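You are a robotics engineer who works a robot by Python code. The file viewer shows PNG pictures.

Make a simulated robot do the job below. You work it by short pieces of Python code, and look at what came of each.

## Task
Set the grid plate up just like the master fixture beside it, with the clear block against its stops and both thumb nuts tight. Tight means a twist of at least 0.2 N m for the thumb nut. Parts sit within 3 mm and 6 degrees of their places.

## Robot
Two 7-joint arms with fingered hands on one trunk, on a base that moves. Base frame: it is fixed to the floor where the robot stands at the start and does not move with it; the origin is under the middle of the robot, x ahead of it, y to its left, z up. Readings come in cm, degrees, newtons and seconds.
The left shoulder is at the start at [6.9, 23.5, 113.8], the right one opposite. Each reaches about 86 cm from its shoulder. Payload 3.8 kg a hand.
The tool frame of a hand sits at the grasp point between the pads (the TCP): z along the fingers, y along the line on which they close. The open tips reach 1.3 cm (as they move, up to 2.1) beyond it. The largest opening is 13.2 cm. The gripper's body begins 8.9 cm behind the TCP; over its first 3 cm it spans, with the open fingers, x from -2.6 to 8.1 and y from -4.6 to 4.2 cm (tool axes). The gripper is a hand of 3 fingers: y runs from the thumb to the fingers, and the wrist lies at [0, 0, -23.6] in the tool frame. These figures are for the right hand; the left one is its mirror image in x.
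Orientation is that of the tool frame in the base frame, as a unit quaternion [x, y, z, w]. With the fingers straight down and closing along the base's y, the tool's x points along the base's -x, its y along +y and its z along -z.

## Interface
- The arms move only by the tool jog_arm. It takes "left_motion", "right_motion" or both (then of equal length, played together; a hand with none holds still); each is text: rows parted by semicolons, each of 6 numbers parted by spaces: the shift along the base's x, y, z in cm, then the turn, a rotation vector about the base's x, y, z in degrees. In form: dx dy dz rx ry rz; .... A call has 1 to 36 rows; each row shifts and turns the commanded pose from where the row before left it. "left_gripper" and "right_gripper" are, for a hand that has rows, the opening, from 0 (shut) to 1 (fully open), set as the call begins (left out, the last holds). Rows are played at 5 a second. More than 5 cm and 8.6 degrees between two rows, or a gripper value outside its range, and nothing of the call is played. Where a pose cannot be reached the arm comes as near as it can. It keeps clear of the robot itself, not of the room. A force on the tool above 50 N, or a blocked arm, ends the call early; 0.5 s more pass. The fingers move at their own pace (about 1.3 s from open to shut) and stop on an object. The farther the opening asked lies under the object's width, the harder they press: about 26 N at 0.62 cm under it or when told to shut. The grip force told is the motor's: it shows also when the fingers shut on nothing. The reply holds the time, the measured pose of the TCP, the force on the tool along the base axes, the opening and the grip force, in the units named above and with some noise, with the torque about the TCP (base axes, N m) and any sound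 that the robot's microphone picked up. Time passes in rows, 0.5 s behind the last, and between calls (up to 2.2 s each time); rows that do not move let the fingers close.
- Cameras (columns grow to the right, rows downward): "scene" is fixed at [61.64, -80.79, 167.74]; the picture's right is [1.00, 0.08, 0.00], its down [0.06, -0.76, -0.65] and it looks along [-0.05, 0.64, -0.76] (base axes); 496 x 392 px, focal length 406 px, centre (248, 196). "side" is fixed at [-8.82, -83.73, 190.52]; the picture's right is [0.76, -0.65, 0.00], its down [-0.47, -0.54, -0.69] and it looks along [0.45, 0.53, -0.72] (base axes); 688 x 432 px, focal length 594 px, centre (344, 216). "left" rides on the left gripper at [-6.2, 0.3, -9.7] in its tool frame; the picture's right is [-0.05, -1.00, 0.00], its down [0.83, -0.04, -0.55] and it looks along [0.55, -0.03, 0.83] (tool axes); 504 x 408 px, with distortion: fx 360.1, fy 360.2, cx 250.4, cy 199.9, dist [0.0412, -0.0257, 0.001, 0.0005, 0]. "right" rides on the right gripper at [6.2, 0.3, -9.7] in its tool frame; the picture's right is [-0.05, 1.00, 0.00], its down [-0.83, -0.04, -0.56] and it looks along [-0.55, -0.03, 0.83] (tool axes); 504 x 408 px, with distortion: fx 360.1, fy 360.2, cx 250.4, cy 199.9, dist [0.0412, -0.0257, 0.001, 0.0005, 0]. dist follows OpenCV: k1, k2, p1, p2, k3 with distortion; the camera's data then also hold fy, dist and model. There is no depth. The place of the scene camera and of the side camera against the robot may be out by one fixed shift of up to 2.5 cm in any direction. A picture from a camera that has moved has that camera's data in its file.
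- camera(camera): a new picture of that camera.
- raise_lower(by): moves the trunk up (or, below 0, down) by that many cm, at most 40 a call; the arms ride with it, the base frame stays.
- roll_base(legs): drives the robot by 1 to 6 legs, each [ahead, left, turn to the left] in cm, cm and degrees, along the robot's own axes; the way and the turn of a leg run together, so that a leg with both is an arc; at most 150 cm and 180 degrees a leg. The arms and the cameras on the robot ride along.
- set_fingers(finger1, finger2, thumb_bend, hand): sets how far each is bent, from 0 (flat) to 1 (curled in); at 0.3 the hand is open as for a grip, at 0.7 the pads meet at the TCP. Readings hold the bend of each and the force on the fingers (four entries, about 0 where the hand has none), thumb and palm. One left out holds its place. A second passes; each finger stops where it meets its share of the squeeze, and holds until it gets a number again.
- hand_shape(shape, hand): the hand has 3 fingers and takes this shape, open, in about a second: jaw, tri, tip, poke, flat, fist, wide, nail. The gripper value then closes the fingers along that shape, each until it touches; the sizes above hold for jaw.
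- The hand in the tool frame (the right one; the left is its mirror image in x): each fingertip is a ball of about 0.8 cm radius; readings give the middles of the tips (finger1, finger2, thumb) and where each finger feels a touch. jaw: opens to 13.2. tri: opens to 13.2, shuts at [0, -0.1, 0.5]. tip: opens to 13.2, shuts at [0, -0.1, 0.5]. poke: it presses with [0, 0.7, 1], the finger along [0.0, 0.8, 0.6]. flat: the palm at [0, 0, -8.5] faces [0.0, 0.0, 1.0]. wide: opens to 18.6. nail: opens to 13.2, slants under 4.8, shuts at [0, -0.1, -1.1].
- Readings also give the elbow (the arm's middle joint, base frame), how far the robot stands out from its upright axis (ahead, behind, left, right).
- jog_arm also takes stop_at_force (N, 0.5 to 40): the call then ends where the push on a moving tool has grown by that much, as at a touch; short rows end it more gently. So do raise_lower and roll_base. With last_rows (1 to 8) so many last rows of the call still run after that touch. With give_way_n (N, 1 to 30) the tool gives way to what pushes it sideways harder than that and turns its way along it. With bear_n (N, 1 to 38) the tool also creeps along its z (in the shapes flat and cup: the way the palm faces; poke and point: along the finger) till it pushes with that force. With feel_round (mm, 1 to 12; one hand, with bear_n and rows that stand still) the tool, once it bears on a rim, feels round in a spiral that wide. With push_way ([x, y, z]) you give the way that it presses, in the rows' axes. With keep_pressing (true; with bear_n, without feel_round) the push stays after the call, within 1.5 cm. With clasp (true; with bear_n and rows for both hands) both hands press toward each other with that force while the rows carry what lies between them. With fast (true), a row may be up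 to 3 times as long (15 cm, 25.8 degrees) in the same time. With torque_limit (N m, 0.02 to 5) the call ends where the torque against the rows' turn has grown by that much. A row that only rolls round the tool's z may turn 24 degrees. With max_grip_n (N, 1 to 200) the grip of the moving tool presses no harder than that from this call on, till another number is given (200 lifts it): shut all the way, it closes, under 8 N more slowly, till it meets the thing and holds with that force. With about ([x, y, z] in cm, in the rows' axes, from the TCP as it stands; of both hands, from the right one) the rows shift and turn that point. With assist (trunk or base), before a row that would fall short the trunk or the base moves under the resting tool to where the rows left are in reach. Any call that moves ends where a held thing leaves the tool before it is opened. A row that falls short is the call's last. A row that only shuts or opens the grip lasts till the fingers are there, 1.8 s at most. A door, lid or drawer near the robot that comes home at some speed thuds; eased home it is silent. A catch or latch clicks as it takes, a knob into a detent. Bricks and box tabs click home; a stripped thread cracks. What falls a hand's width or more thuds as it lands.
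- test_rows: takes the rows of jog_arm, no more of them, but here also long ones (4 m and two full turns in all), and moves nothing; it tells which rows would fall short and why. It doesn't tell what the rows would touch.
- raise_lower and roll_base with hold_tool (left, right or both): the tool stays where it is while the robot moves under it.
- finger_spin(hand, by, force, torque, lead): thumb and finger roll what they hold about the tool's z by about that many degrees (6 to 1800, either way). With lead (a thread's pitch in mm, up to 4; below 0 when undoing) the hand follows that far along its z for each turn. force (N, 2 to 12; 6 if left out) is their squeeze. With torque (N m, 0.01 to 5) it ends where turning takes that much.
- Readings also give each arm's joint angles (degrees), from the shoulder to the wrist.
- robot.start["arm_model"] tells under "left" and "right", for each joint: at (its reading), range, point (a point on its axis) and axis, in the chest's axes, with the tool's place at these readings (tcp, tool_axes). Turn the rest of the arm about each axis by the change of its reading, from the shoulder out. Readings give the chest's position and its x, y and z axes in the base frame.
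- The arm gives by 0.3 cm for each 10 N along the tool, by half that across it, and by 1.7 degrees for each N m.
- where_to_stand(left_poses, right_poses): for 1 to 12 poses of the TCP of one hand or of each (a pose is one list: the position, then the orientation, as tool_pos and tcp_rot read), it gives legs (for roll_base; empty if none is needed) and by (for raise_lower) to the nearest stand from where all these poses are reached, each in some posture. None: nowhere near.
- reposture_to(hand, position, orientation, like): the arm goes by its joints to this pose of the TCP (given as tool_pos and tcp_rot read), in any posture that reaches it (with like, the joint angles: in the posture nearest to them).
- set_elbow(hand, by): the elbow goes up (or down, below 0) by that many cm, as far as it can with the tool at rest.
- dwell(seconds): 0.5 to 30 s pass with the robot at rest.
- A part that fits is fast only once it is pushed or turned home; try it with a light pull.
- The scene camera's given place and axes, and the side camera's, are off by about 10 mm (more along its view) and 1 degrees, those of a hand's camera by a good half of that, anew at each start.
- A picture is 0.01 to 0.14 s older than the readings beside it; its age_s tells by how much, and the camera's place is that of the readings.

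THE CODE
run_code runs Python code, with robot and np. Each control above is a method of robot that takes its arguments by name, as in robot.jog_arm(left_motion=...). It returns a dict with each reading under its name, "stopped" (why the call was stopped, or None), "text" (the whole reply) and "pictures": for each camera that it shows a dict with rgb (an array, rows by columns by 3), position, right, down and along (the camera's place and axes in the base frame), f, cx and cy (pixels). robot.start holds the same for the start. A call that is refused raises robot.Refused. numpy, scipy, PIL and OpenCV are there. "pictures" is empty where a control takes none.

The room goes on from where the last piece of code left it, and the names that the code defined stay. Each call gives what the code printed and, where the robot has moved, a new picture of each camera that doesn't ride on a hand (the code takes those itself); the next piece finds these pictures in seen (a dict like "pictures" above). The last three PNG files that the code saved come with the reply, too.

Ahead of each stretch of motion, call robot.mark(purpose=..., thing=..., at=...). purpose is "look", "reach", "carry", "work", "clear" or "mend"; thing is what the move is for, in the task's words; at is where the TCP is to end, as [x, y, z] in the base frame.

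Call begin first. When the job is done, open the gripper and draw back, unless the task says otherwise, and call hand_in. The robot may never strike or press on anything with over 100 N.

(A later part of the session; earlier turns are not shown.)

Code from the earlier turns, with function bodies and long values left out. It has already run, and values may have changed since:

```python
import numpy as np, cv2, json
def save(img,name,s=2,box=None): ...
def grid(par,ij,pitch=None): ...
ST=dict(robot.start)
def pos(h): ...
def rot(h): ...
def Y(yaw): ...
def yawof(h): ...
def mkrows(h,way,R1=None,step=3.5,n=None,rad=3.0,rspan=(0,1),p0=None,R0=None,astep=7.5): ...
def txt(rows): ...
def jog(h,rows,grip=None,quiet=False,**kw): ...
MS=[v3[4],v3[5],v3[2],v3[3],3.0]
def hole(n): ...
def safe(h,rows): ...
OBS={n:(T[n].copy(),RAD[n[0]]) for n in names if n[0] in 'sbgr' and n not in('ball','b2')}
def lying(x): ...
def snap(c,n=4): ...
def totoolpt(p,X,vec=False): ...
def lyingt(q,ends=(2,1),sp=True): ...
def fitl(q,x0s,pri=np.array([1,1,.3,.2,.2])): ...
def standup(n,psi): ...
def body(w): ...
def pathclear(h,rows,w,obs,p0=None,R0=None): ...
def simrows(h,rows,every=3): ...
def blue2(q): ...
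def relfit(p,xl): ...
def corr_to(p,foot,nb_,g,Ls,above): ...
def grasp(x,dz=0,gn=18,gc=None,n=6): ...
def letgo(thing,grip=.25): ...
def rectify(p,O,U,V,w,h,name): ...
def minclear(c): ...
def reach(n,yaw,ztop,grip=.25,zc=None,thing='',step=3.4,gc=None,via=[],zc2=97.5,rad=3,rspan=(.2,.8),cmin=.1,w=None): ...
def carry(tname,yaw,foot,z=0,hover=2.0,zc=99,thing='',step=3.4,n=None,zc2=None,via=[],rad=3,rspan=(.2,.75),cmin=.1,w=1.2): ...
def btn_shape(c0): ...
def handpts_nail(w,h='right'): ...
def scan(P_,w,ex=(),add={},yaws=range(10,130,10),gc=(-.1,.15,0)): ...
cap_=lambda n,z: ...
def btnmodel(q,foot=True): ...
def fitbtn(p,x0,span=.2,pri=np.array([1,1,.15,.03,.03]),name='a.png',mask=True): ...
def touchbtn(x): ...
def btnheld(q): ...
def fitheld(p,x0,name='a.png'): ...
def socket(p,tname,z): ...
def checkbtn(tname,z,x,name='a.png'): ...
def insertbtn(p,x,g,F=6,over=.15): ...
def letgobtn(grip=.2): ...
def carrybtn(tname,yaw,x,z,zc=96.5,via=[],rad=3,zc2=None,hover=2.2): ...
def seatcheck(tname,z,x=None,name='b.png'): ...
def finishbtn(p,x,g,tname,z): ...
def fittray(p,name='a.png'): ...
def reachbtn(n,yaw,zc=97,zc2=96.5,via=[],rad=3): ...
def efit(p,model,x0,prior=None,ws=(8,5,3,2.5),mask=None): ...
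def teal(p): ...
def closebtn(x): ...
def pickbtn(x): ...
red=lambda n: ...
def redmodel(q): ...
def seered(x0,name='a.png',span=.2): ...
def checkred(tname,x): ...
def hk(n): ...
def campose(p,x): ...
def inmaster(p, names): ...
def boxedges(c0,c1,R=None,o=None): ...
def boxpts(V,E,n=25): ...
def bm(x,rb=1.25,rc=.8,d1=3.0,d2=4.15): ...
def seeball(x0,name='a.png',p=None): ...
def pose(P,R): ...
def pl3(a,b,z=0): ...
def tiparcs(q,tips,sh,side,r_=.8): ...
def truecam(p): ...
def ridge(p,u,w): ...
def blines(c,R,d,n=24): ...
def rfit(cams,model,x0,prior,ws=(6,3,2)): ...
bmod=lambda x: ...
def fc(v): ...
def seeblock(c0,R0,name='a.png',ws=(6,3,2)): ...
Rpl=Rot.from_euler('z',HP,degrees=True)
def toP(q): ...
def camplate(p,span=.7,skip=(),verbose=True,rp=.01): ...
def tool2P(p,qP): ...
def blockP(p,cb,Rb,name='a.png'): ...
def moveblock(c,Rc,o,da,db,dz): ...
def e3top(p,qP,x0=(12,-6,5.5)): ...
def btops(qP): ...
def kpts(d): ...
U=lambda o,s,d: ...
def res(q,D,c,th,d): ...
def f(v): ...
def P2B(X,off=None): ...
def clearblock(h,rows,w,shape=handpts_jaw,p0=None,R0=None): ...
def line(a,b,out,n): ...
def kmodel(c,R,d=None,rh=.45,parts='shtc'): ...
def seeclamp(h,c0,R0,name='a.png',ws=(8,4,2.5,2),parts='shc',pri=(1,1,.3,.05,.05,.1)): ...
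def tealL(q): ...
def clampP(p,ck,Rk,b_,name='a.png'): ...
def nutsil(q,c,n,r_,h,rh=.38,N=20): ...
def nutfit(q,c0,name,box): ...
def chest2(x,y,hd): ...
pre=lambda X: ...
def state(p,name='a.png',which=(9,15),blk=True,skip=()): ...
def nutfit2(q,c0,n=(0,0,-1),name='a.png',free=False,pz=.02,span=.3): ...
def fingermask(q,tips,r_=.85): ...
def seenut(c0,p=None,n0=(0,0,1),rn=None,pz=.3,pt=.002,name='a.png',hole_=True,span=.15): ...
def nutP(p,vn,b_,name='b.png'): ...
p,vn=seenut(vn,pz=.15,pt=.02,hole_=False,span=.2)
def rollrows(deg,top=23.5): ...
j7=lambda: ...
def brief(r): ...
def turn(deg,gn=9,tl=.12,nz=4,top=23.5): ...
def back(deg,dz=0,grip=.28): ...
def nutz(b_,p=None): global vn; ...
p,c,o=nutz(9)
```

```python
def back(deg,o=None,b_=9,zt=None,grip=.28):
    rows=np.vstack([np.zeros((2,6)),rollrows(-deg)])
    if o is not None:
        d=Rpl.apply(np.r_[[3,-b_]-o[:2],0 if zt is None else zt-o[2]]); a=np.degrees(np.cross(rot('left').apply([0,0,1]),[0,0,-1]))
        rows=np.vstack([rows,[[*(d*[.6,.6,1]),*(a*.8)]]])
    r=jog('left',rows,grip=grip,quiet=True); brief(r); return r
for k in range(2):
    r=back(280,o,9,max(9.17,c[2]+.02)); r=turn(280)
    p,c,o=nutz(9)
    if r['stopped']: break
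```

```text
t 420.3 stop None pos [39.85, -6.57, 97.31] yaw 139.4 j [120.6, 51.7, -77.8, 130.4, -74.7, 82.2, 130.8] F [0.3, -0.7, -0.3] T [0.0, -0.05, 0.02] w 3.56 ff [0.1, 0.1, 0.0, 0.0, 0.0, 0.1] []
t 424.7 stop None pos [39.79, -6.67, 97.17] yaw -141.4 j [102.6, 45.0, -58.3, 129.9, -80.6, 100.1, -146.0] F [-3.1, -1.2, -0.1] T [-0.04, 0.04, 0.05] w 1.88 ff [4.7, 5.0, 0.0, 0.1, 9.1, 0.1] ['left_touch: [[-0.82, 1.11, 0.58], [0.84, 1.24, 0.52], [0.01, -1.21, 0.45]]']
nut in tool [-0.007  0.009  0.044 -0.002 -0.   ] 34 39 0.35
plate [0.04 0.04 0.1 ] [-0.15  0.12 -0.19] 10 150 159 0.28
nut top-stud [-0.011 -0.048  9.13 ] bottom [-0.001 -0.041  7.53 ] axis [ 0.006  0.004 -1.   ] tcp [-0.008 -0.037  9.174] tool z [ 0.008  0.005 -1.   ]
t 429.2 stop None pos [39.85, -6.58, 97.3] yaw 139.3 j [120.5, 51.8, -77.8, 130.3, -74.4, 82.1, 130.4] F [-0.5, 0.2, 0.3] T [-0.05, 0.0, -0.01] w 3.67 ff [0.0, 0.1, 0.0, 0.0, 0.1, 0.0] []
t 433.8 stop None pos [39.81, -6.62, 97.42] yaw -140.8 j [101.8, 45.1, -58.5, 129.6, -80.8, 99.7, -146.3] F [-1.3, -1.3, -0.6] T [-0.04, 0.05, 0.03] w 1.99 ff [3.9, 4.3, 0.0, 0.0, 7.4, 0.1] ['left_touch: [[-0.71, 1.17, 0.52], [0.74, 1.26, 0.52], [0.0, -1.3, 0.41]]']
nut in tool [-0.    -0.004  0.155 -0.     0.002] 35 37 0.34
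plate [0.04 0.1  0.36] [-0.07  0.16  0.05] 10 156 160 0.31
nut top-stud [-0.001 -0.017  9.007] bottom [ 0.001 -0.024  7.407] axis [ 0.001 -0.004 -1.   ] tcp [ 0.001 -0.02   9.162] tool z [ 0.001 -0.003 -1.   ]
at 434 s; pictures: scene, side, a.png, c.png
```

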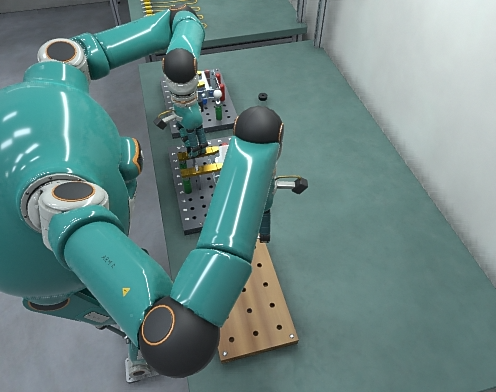

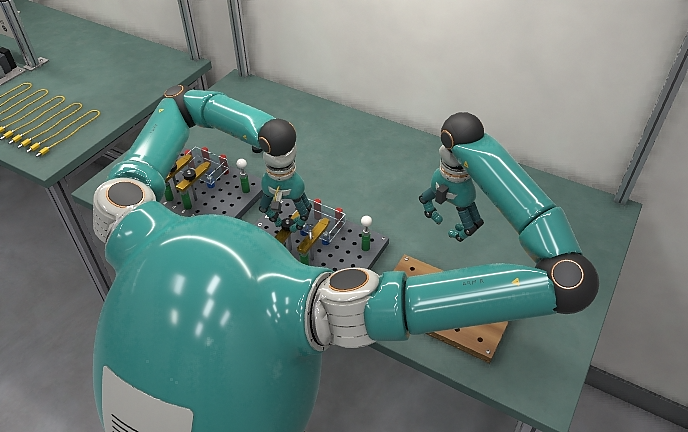

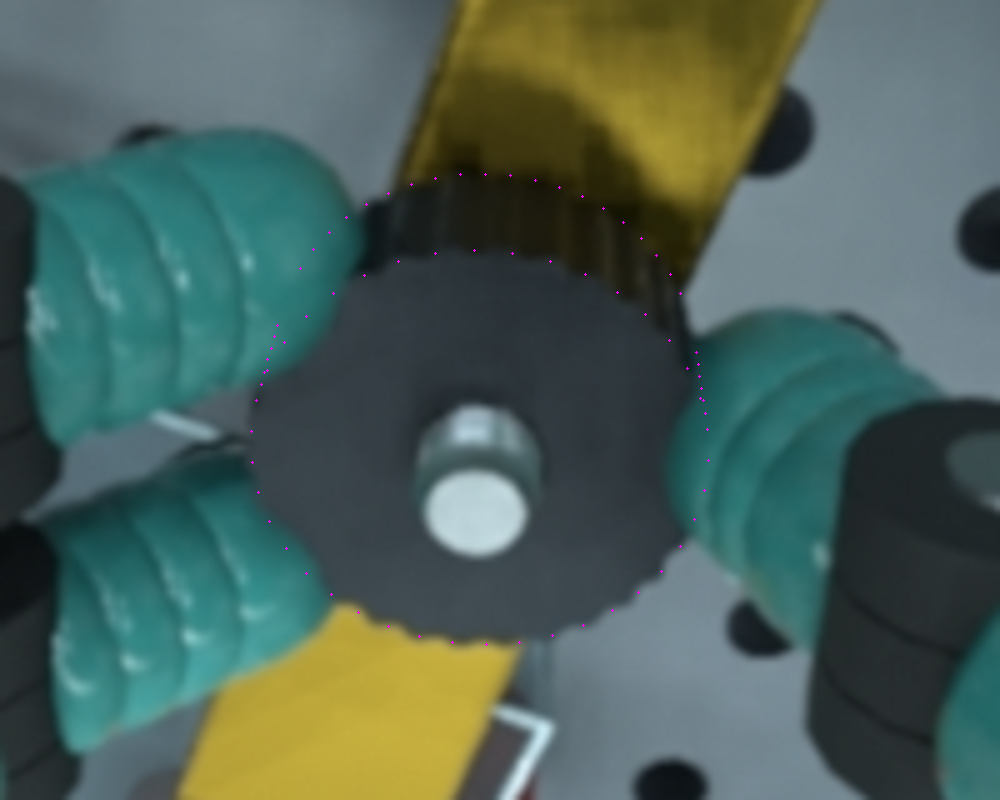

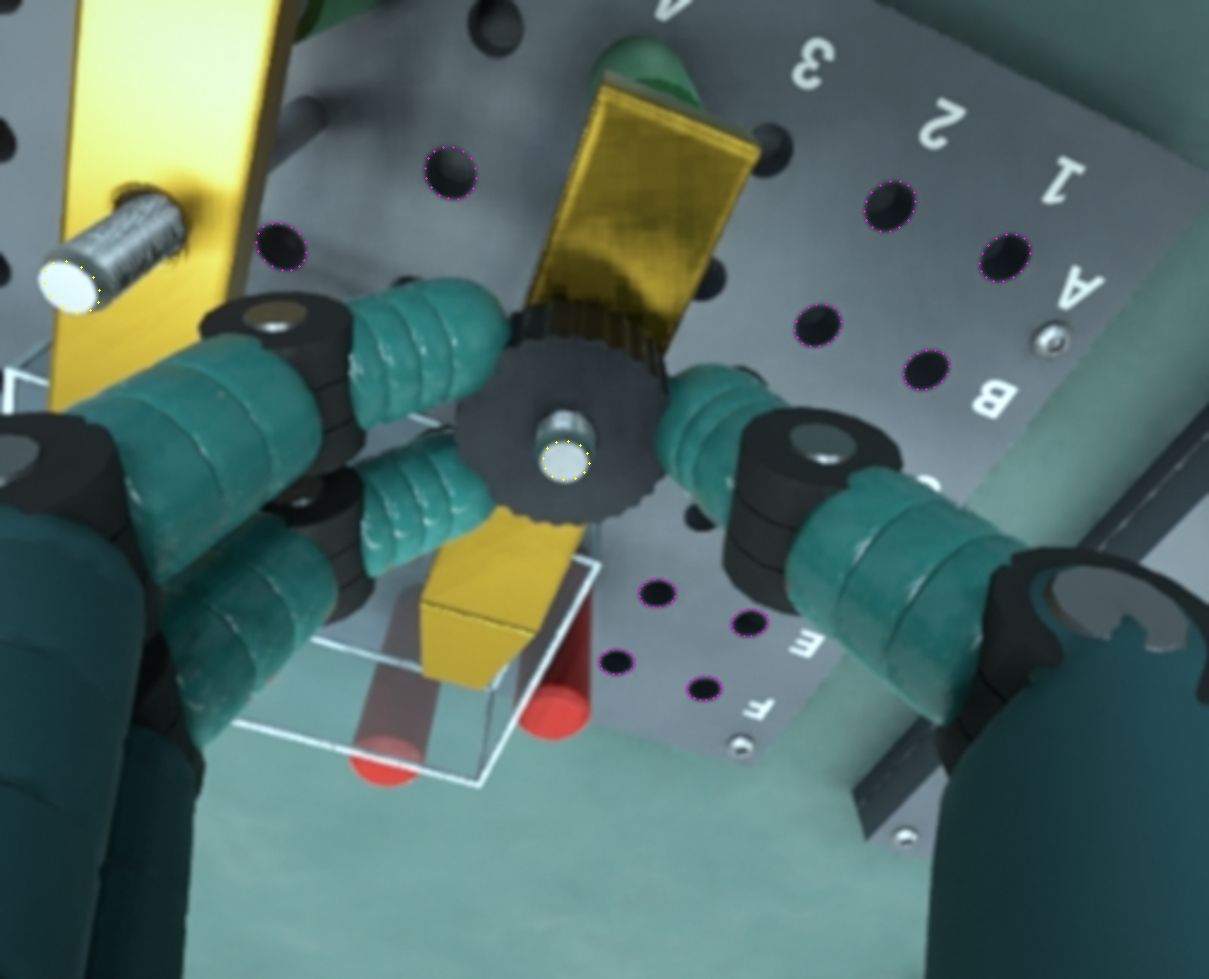

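```python
r=back(280); r=turn(280,gn=10,tl=.1,top=12)
p,c,o=nutz(9); qP=state(p,'b.png')
```

```text
t 438.3 stop None pos [39.78, -6.7, 97.43] yaw 139.0 j [119.6, 52.2, -77.5, 130.2, -74.5, 81.8, 129.6] F [0.0, 0.8, 1.0] T [0.01, 0.01, 0.0] w 3.77 ff [0.0, 0.1, 0.0, 0.0, 0.1, 0.0] []
t 442.6 stop stopped in row 13 (left hand): the torque grew by the amount asked; the commanded pose is now the measured one pos [39.76, -6.7, 97.26] yaw 57.2 j [114.1, 50.7, -71.4, 130.1, -76.5, 87.0, 49.3] F [2.1, -0.3, 0.8] T [-0.02, -0.01, 0.03] w 2.04 ff [4.5, 5.4, 0.1, 0.0, 8.8, 0.1] ['left_touch: [[-0.69, 1.19, 0.45], [0.78, 1.29, 0.52], [0.06, -1.36, 0.43]]']
nut in tool [-0.025 -0.092  0.278 -0.     0.   ] 35 38 0.28
plate [ 0.11 -0.01  0.14] [ 0.11 -0.39  0.05] 8 112 122 0.26
nut top-stud [ 0.032 -0.003  8.965] bottom [ 0.021 -0.022  7.365] axis [-0.007 -0.012 -1.   ] tcp [-0.042  0.059  9.243] tool z [-0.007 -0.012 -1.   ]
plate [ 0.11 -0.01  0.14] [ 0.11 -0.39  0.05] 8 112 122 0.26
clamp b=9 [0.011 0.079] deg 1.42 26 34 0.29
clamp b=15 [-0.005 -0.102] deg 0.15 51 55 0.1
block - master (a,b) [ 0.055 -0.108] deg -0.25 27 29 0.14
at 443 s; pictures: scene, side, a.png, c.png, b.png
```

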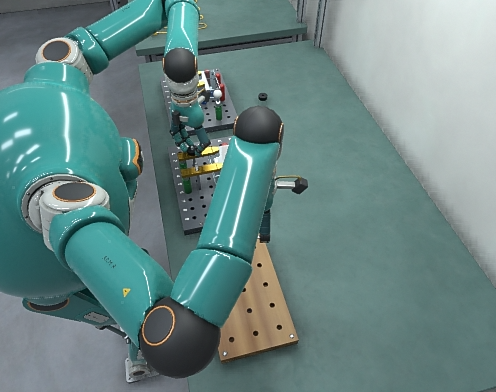

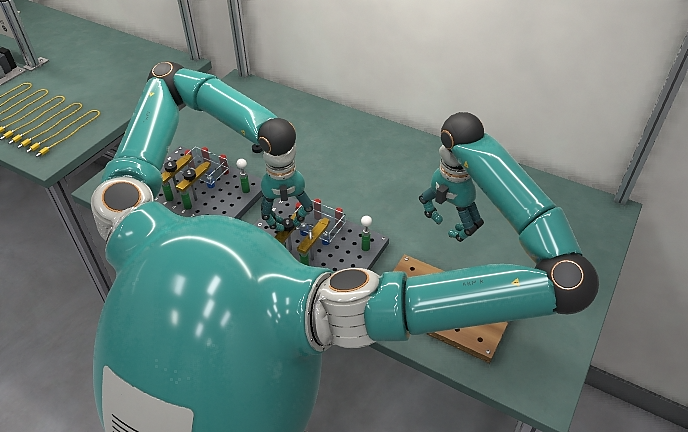

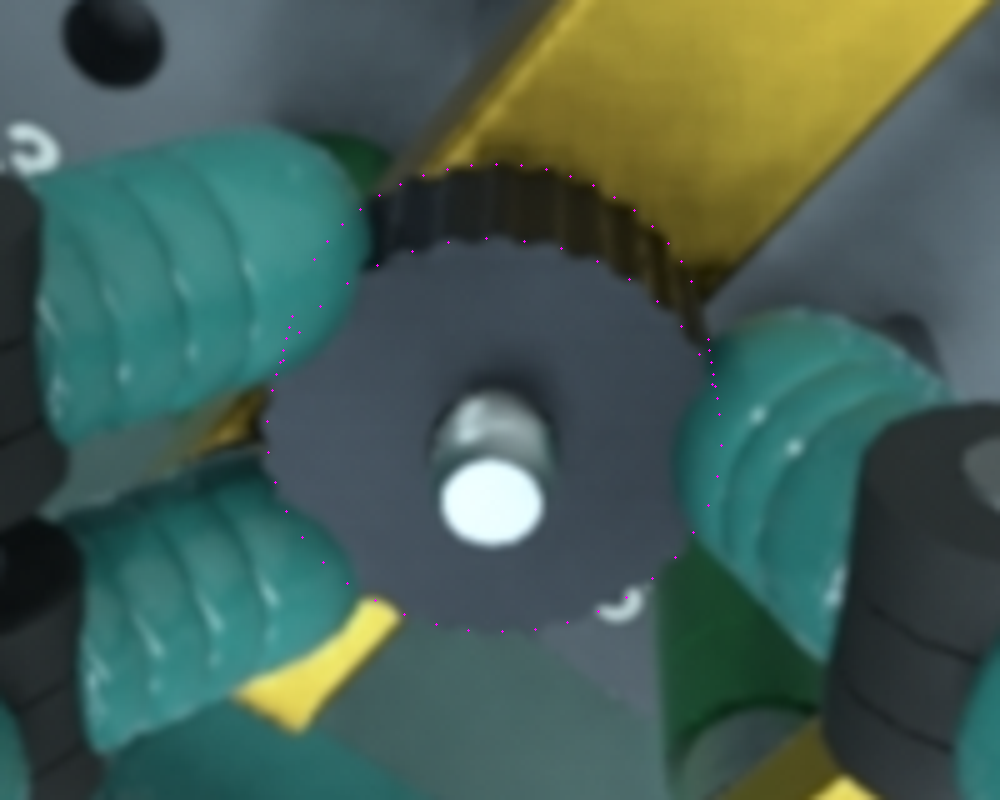

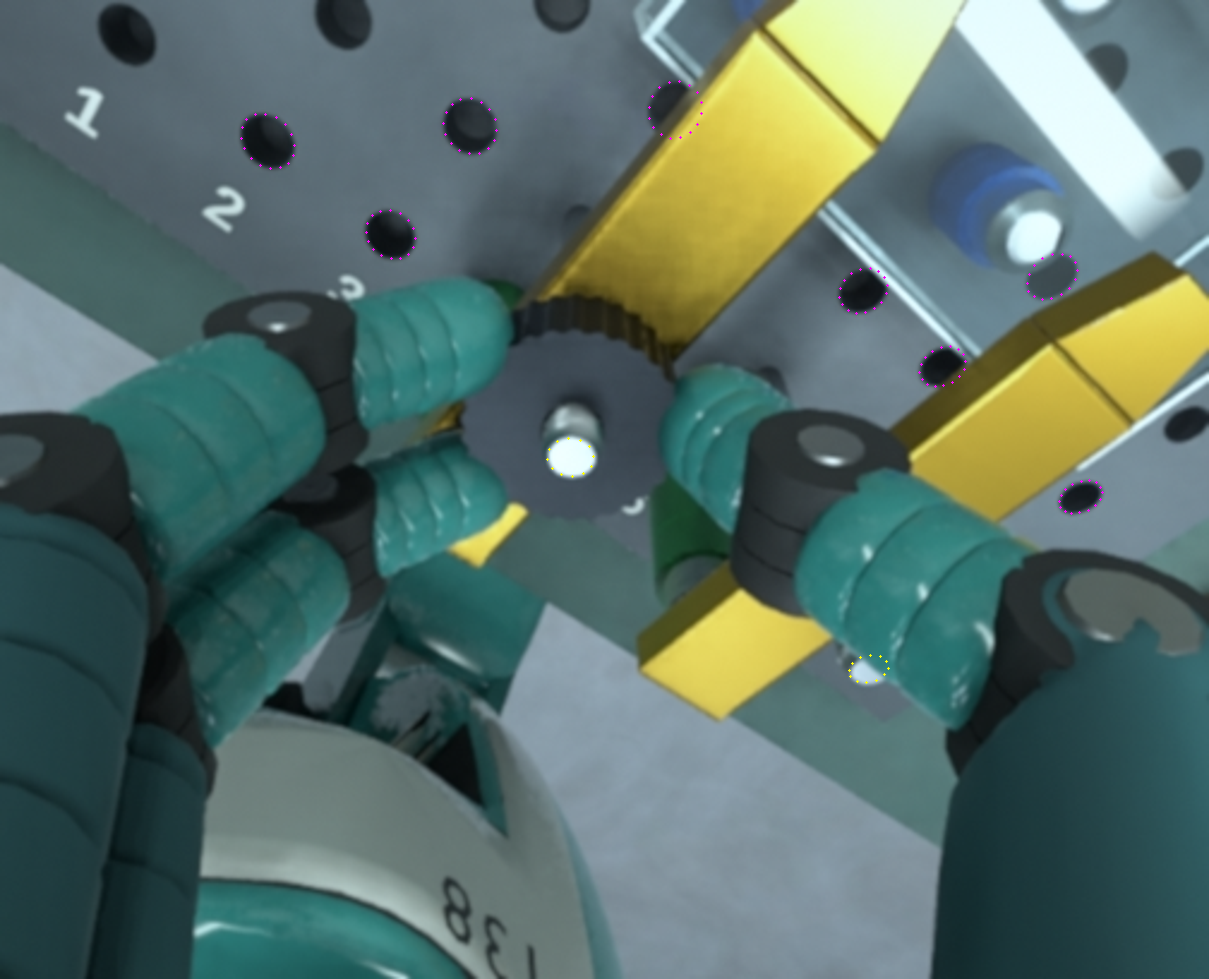

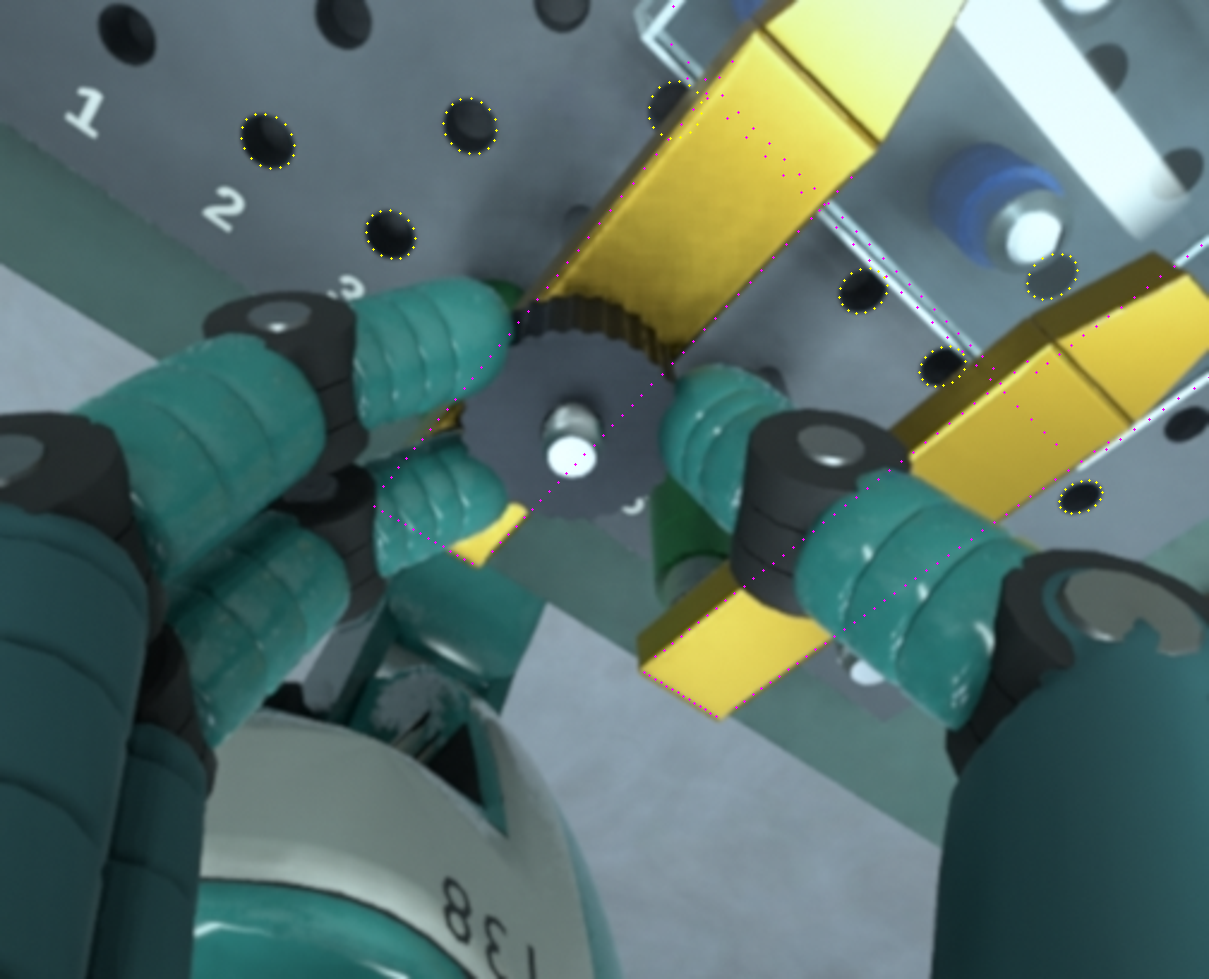

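```python
def tighten(tl=.33,n=30,st=3.0,gn=26,nz=5):
    z=rot('left').apply([0,0,1]); y0=yawof('left')
    r=jog('left',np.vstack([np.zeros((nz,6)),np.tile(np.r_[0,0,0,z*st],(n,1))]),grip=0,max_grip_n=gn,torque_limit=tl,quiet=True); brief(r); print('turned',round((y0-yawof('left')+180)%360-180,1),'grip',r['left_grip_force']); return r
p0_=p
r=tighten()
p,c,o=nutz(9); qP=state(p,'b.png'); print(r['text'])
```

```text
t 450.1 stop stopped in row 22 (left hand): the torque grew by the amount asked; the commanded pose is now the measured one pos [39.86, -6.7, 97.24] yaw 13.4 j [111.4, 49.6, -68.2, 129.9, -77.2, 89.9, 6.1] F [-0.2, -0.7, -0.4] T [0.08, 0.0, 0.12] w 1.98 ff [13.2, 15.9, 0.0, 0.1, 23.8, 0.0] ['left_touch: [[-0.74, 1.14, 0.56], [0.85, 1.19, 0.46], [0.09, -1.31, 0.33]]']
turned 43.8 grip 26.1
nut in tool [-0.08  -0.03   0.255  0.     0.001] 33 37 0.32
plate [ 0.19 -0.05  0.15] [-0.25 -0.18  0.31] 10 152 157 0.26
nut top-stud [ 0.01  -0.034  8.958] bottom [-0.002 -0.04   7.358] axis [-0.007 -0.004 -1.   ] tcp [-0.065  0.006  9.214] tool z [-0.007 -0.005 -1.   ]
plate [ 0.19 -0.05  0.15] [-0.25 -0.18  0.31] 10 152 157 0.26
clamp b=9 [0.009 0.047] deg 0.66 31 32 0.23
clamp b=15 [ 0.009 -0.089] deg -0.12 55 56 0.32
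block - master (a,b) [ 0.047 -0.049] deg -0.10 18 18 0.21
t: 450.1
left_tool_pos: [39.86, -6.7, 97.24]
left_tcp_rot: [-0.117, 0.993, -0.005, -0.001]
left_contact_force: [-0.2, -0.7, -0.4]
left_torque: [0.08, 0.0, 0.12]
left_gripper_width: 1.98
left_grip_force: 26.1
left_shape: tip
left_bend: [0.66, 0.66, 0.63]
left_finger forces: [13.2, 15.9, 0.0, 0.1, 23.8, 0.0]
left_fingertips: [[-1.2, 1.55, 0.47], [1.21, 1.46, 0.42], [0.0, -1.78, 0.35]]
left_touch: [[-0.74, 1.14, 0.56], [0.85, 1.19, 0.46], [0.09, -1.31, 0.33]]
left_joint angles: [111.4, 49.6, -68.2, 129.9, -77.2, 89.9, 6.1]
left_elbow: [33.11, 22.65, 120.2]
right_tool_pos: [58.2, -35.94, 105.93]
right_tcp_rot: [0.999, 0.048, 0.003, 0.0]
right_contact_force: [0.7, -0.5, -0.3]
right_torque: [-0.03, 0.03, -0.01]
right_gripper_width: 2.49
right_grip_force: 0.2
right_shape: nail
right_bend: [0.68, 0.68, 0.51]
right_finger forces: [0.1, 0.0, 0.0, 0.0, 0.0, 0.0]
right_fingertips: [[1.22, 2.02, -1.01], [-1.21, 2.01, -1.11], [0.04, -2.18, -1.23]]
right_joint angles: [94.7, 93.7, -46.5, 123.4, -66.1, 102.9, -14.9]
right_elbow: [50.66, -63.94, 121.71]
left joints allow a turn about the tool's z of: [180.0, -170.0]
trunk travel left (down, up): [-42.8, 5.4]
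robot x, y, heading: [12.56, -23.18, 22.5]
stands out: [45.6, 28.0, 40.4, 59.0]
chest position: [14.61, -22.41, 113.26]
chest axes: [[0.8699, 0.3627, -0.3343], [-0.3849, 0.923, 0.0001], [0.3086, 0.1286, 0.9425]]
stopped in row 22 (left hand): the torque grew by the amount asked; the commanded pose is now the measured one
at 450 s; pictures: scene, side, a.png, c.png, b.png
```

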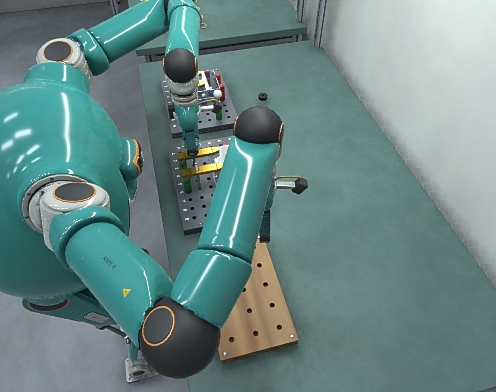

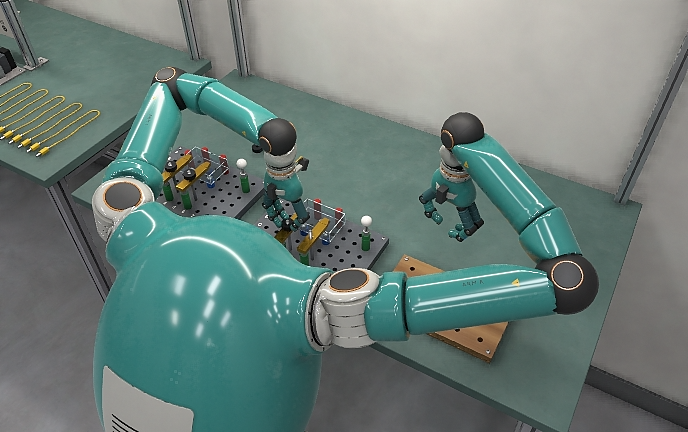

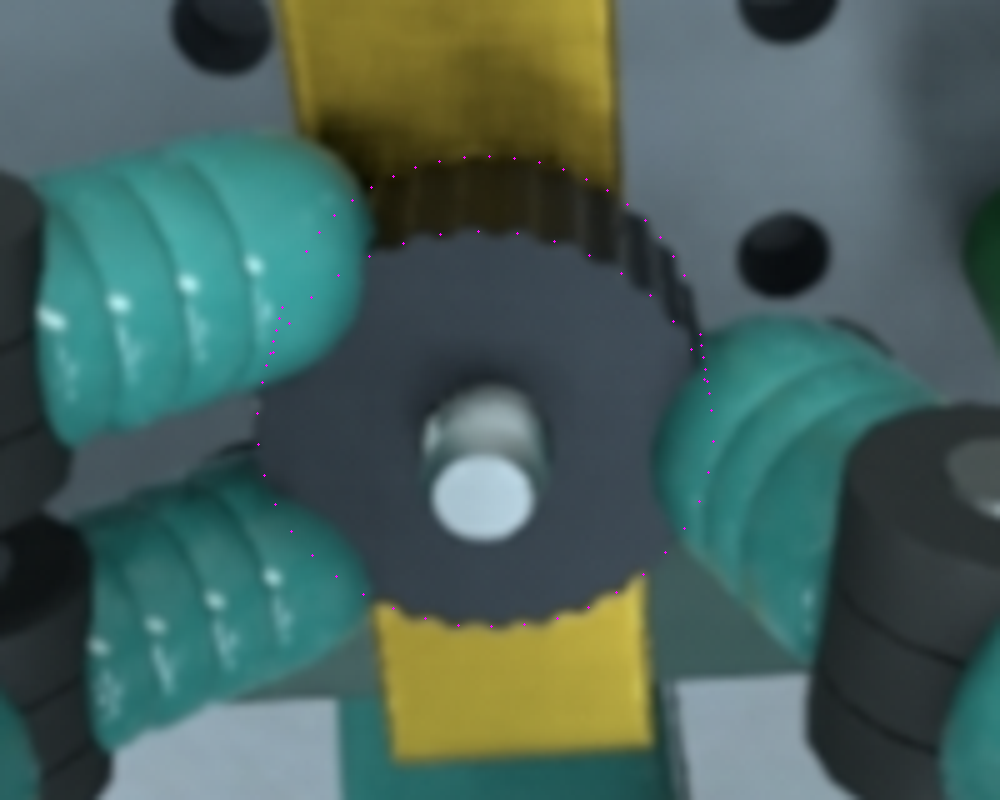

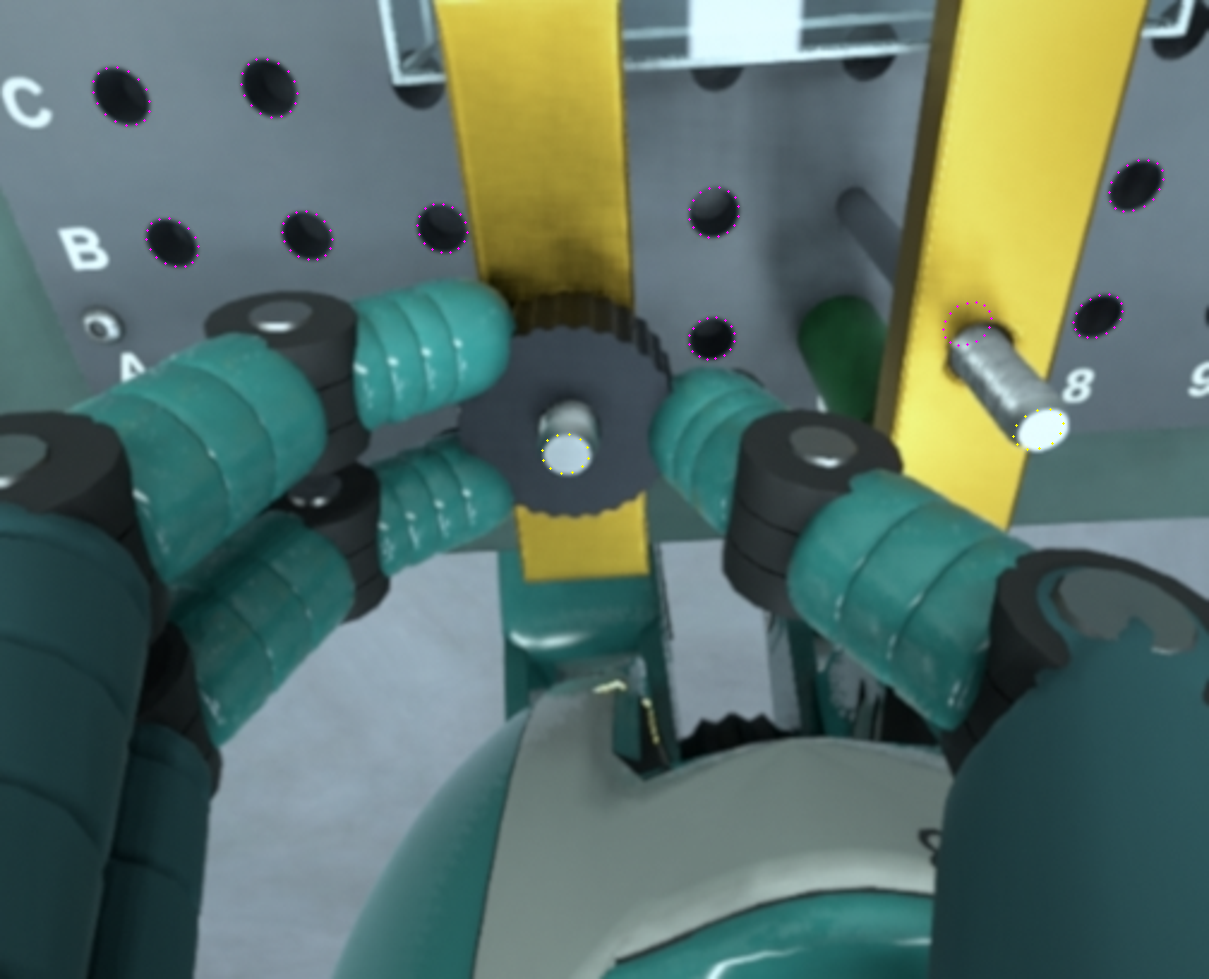

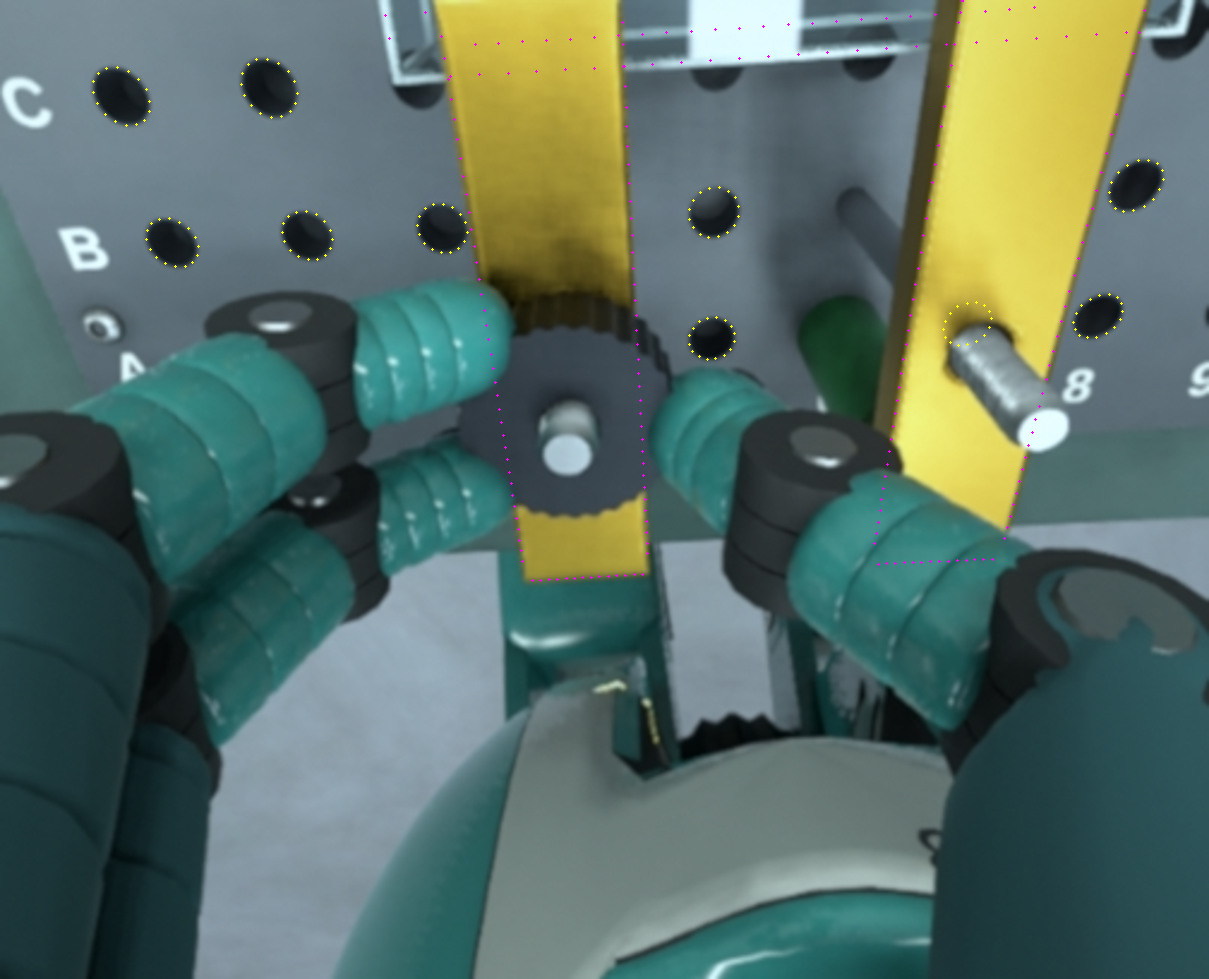

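```python
robot.mark(purpose='clear',thing='thumb nut',at=pos('left').round(2).tolist())
r=jog('left',np.zeros((2,6)),grip=.32)
assert r['left_gripper_width']>3.7 and max(r['left_finger forces'])<1.5
OBS['B4']=(hole('B4')+[0,0,9.6],.4); OBS['N4']=(hole('B4')+[0,0,8.97],1.5); OBS['B6']=(hole('B6')+[0,0,9.6],.4)
for nme in('F4','F6','E3'): OBS['M'+nme]=(np.r_[grid(MS,[hk(nme)])[0][:2],93.45],.9)
n2c=np.array([56.38,30.5,87.57]); R1=Y(19.4); g_=n2c-R1.apply([0,.15,0]); g_[2]=88.3
robot.mark(purpose='reach',thing='thumb nut',at=g_.round(2).tolist()); p0=pos('left')
rows=mkrows('left',[p0+[0,0,4.8],[53,12,101.5],g_+[0,0,8],g_],R1,rad=3,step=3.4,rspan=(.1,.8))
cs=clearblock('left',rows,4.26); print(cs); assert minclear(cs)>.2
r=jog('left',safe('left',rows))
p,vn=seenut([0,.15,.7],span=.3)
```

```text
t 451.5 stop None | left pos [39.85, -6.69, 97.25] yaw 13.0 z [-0.001 -0.01  -1.   ] F [0.9, -0.5, 0.6] T [-0.01, -0.01, -0.02] w 4.3 g 0.0
   tips [[-1.2, 2.96, 0.55], [1.19, 2.95, 0.56], [0.0, -2.96, 0.36]] ff [0.0, 0.0, 0.1, 0.0, 0.0, 0.1]
    ['left_mean force: [-0.09, -0.34, -0.05]', 'right_mean force: [-0.11, 0.0, -0.17]', "left joints allow a turn about the tool's z of: [180.0, -170.0]"]
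0.9N4 2.7N4 3.7B4 4.9N4 6.4blk 6.7blk 6.5Mball 5.9Mball 6.2Mball 6.6Mball 7.8Mball 9.5MF6 9.4MF6 10.3MF6 11.2MF6 10.9MF4 10.7MF4 10.7MF4
t 455.6 stop None | left pos [56.53, 30.36, 88.44] yaw 19.1 z [ 0.004  0.001 -1.   ] F [-0.6, 0.1, 1.0] T [-0.06, 0.01, 0.02] w 4.3 g 0.1
   tips [[-1.2, 2.96, 0.55], [1.27, 2.88, 0.51], [0.0, -2.96, 0.36]] ff [0.0, 0.1, 0.0, 0.1, 0.0, 0.0]
    ["left joints allow a turn about the tool's z of: [100.0, -240.0]"]
nut in tool [0.155 0.163 0.777 0.    0.001] 63 75 0.27
at 456 s; pictures: scene, side, a.png
```

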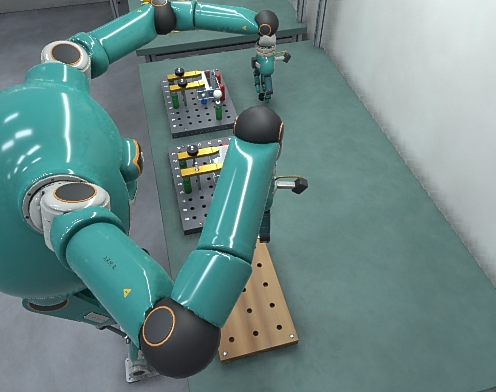

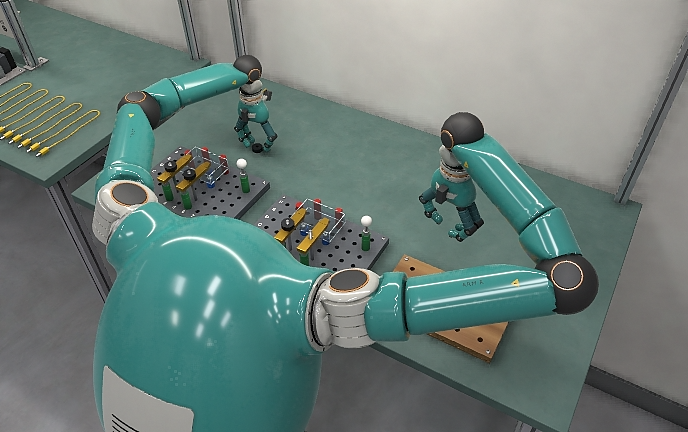

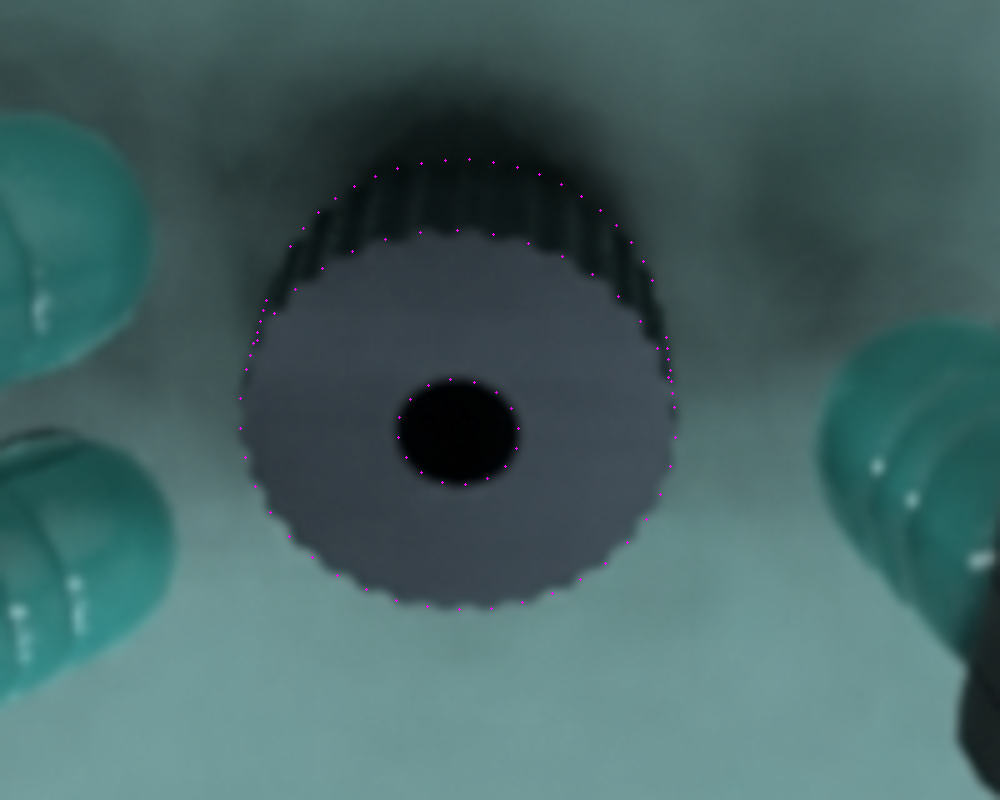

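```python
d=rot('left').apply([vn[0]+.02,vn[1]-.2,0]); dz=-(vn[2]-.15)
r=jog('left',[[d[0],d[1],dz*.4,0,0,0],[0,0,dz*.35,0,0,0],[0,0,dz*.25,0,0,0]],stop_at_force=2.5)
r=jog('left',np.zeros((6,6)),grip=0,max_grip_n=12)
p,vn=seenut([0,.2,.15]); ff=r['left_finger forces']; assert min(ff[:2])>2.5 and ff[4]>5 and vn[2]<.36
R1=Y(137); tg=P2B([3,-15,11.8])-R1.apply(vn[:3]); p0=pos('left')
robot.mark(purpose='carry',thing='thumb nut',at=(tg-[0,0,2.2]).round(2).tolist())
rows=np.vstack([[[0,0,.5,0,0,0]],mkrows('left',[p0+[0,-2,11],[52,10,102.5],tg+[0,0,2.2],tg],R1,p0=p0+[0,0,.5],rad=3.5,step=3.2,rspan=(.12,.9),astep=8.2)])
cs=clearblock('left',rows,2.2); print(len(rows),cs); assert minclear(cs)>1
r=jog('left',safe('left',rows))
p,vn=seenut(vn,pz=.1,pt=.02); qP,c,n,o=nutP(p,vn,15)
```

```text
t 456.5 stop None | left pos [56.24, 30.27, 87.68] yaw 19.1 z [ 0.002  0.    -1.   ] F [1.0, -0.6, 0.0] T [0.02, 0.02, -0.04] w 4.3 g 0.1
   tips [[-1.2, 2.96, 0.55], [1.27, 2.88, 0.51], [0.0, -2.96, 0.36]] ff [0.0, 0.0, 0.0, 0.0, 0.0, 0.0]
    ["left joints allow a turn about the tool's z of: [100.0, -240.0]"]
t 459.0 stop None | left pos [56.24, 30.27, 87.71] yaw 19.1 z [ 0.004  0.001 -1.   ] F [0.2, 0.0, -0.3] T [0.01, 0.01, -0.04] w 2.02 g 10.2
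   tips [[-1.17, 1.72, 0.56], [1.2, 1.71, 0.52], [-0.05, -1.86, 0.36]] ff [4.0, 4.2, 0.0, 0.1, 8.2, 0.0]
    ['left_mean force: [-0.02, 0.14, 0.11]', 'left_touch: [[-0.82, 1.09, 0.48], [0.69, 1.33, 0.51], [0.04, -1.26, 0.39]]', 'right_mean force: [0.03, -0.17, 0.13]', "left joints allow a turn about the tool's z of: [100.0, -240.0]"]
nut in tool [-0.076  0.017  0.154  0.001  0.001] 41 43 0.32
22 10.6MF4 10.6MF4 10.6MF4 10.5MF6 10.5MF6 10.3MF6 10.0MF6 8.2Mball 6.4Mball 5.8Mball 6.4Mball 7.0Mball 8.5Mball 8.3blk 7.3blk 6.9blk 5.7N4 4.3B4 4.0B6 3.3B6 2.5B6 1.8B6
t 463.8 stop None | left pos [42.01, -12.56, 100.1] yaw 137.2 z [ 0.003  0.001 -1.   ] F [1.0, 0.0, -1.0] T [-0.01, 0.03, 0.02] w 1.96 g 12.1
   tips [[-1.3, 1.6, 0.53], [1.21, 1.74, 0.62], [-0.05, -1.86, 0.36]] ff [5.0, 5.2, 0.1, 0.0, 10.1, 0.0]
    ['left_touch: [[-0.73, 1.22, 0.61], [0.71, 1.27, 0.52], [-0.01, -1.33, 0.34]]', "left joints allow a turn about the tool's z of: [300.0, -70.0]"]
nut in tool [-0.017  0.018  0.216 -0.002 -0.009] 53 56 0.29
plate [0.06 0.12 0.24] [ 0.15 -0.04  0.11] 9 116 129 0.19
nut top-stud [ 0.102 -0.325 11.767] bottom [ 0.118 -0.32  10.168] axis [ 0.01   0.003 -1.   ] tcp [ 0.126 -0.331 11.984] tool z [ 0.002 -0.002 -1.   ]
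at 464 s; pictures: scene, side, a.png, b.png
```

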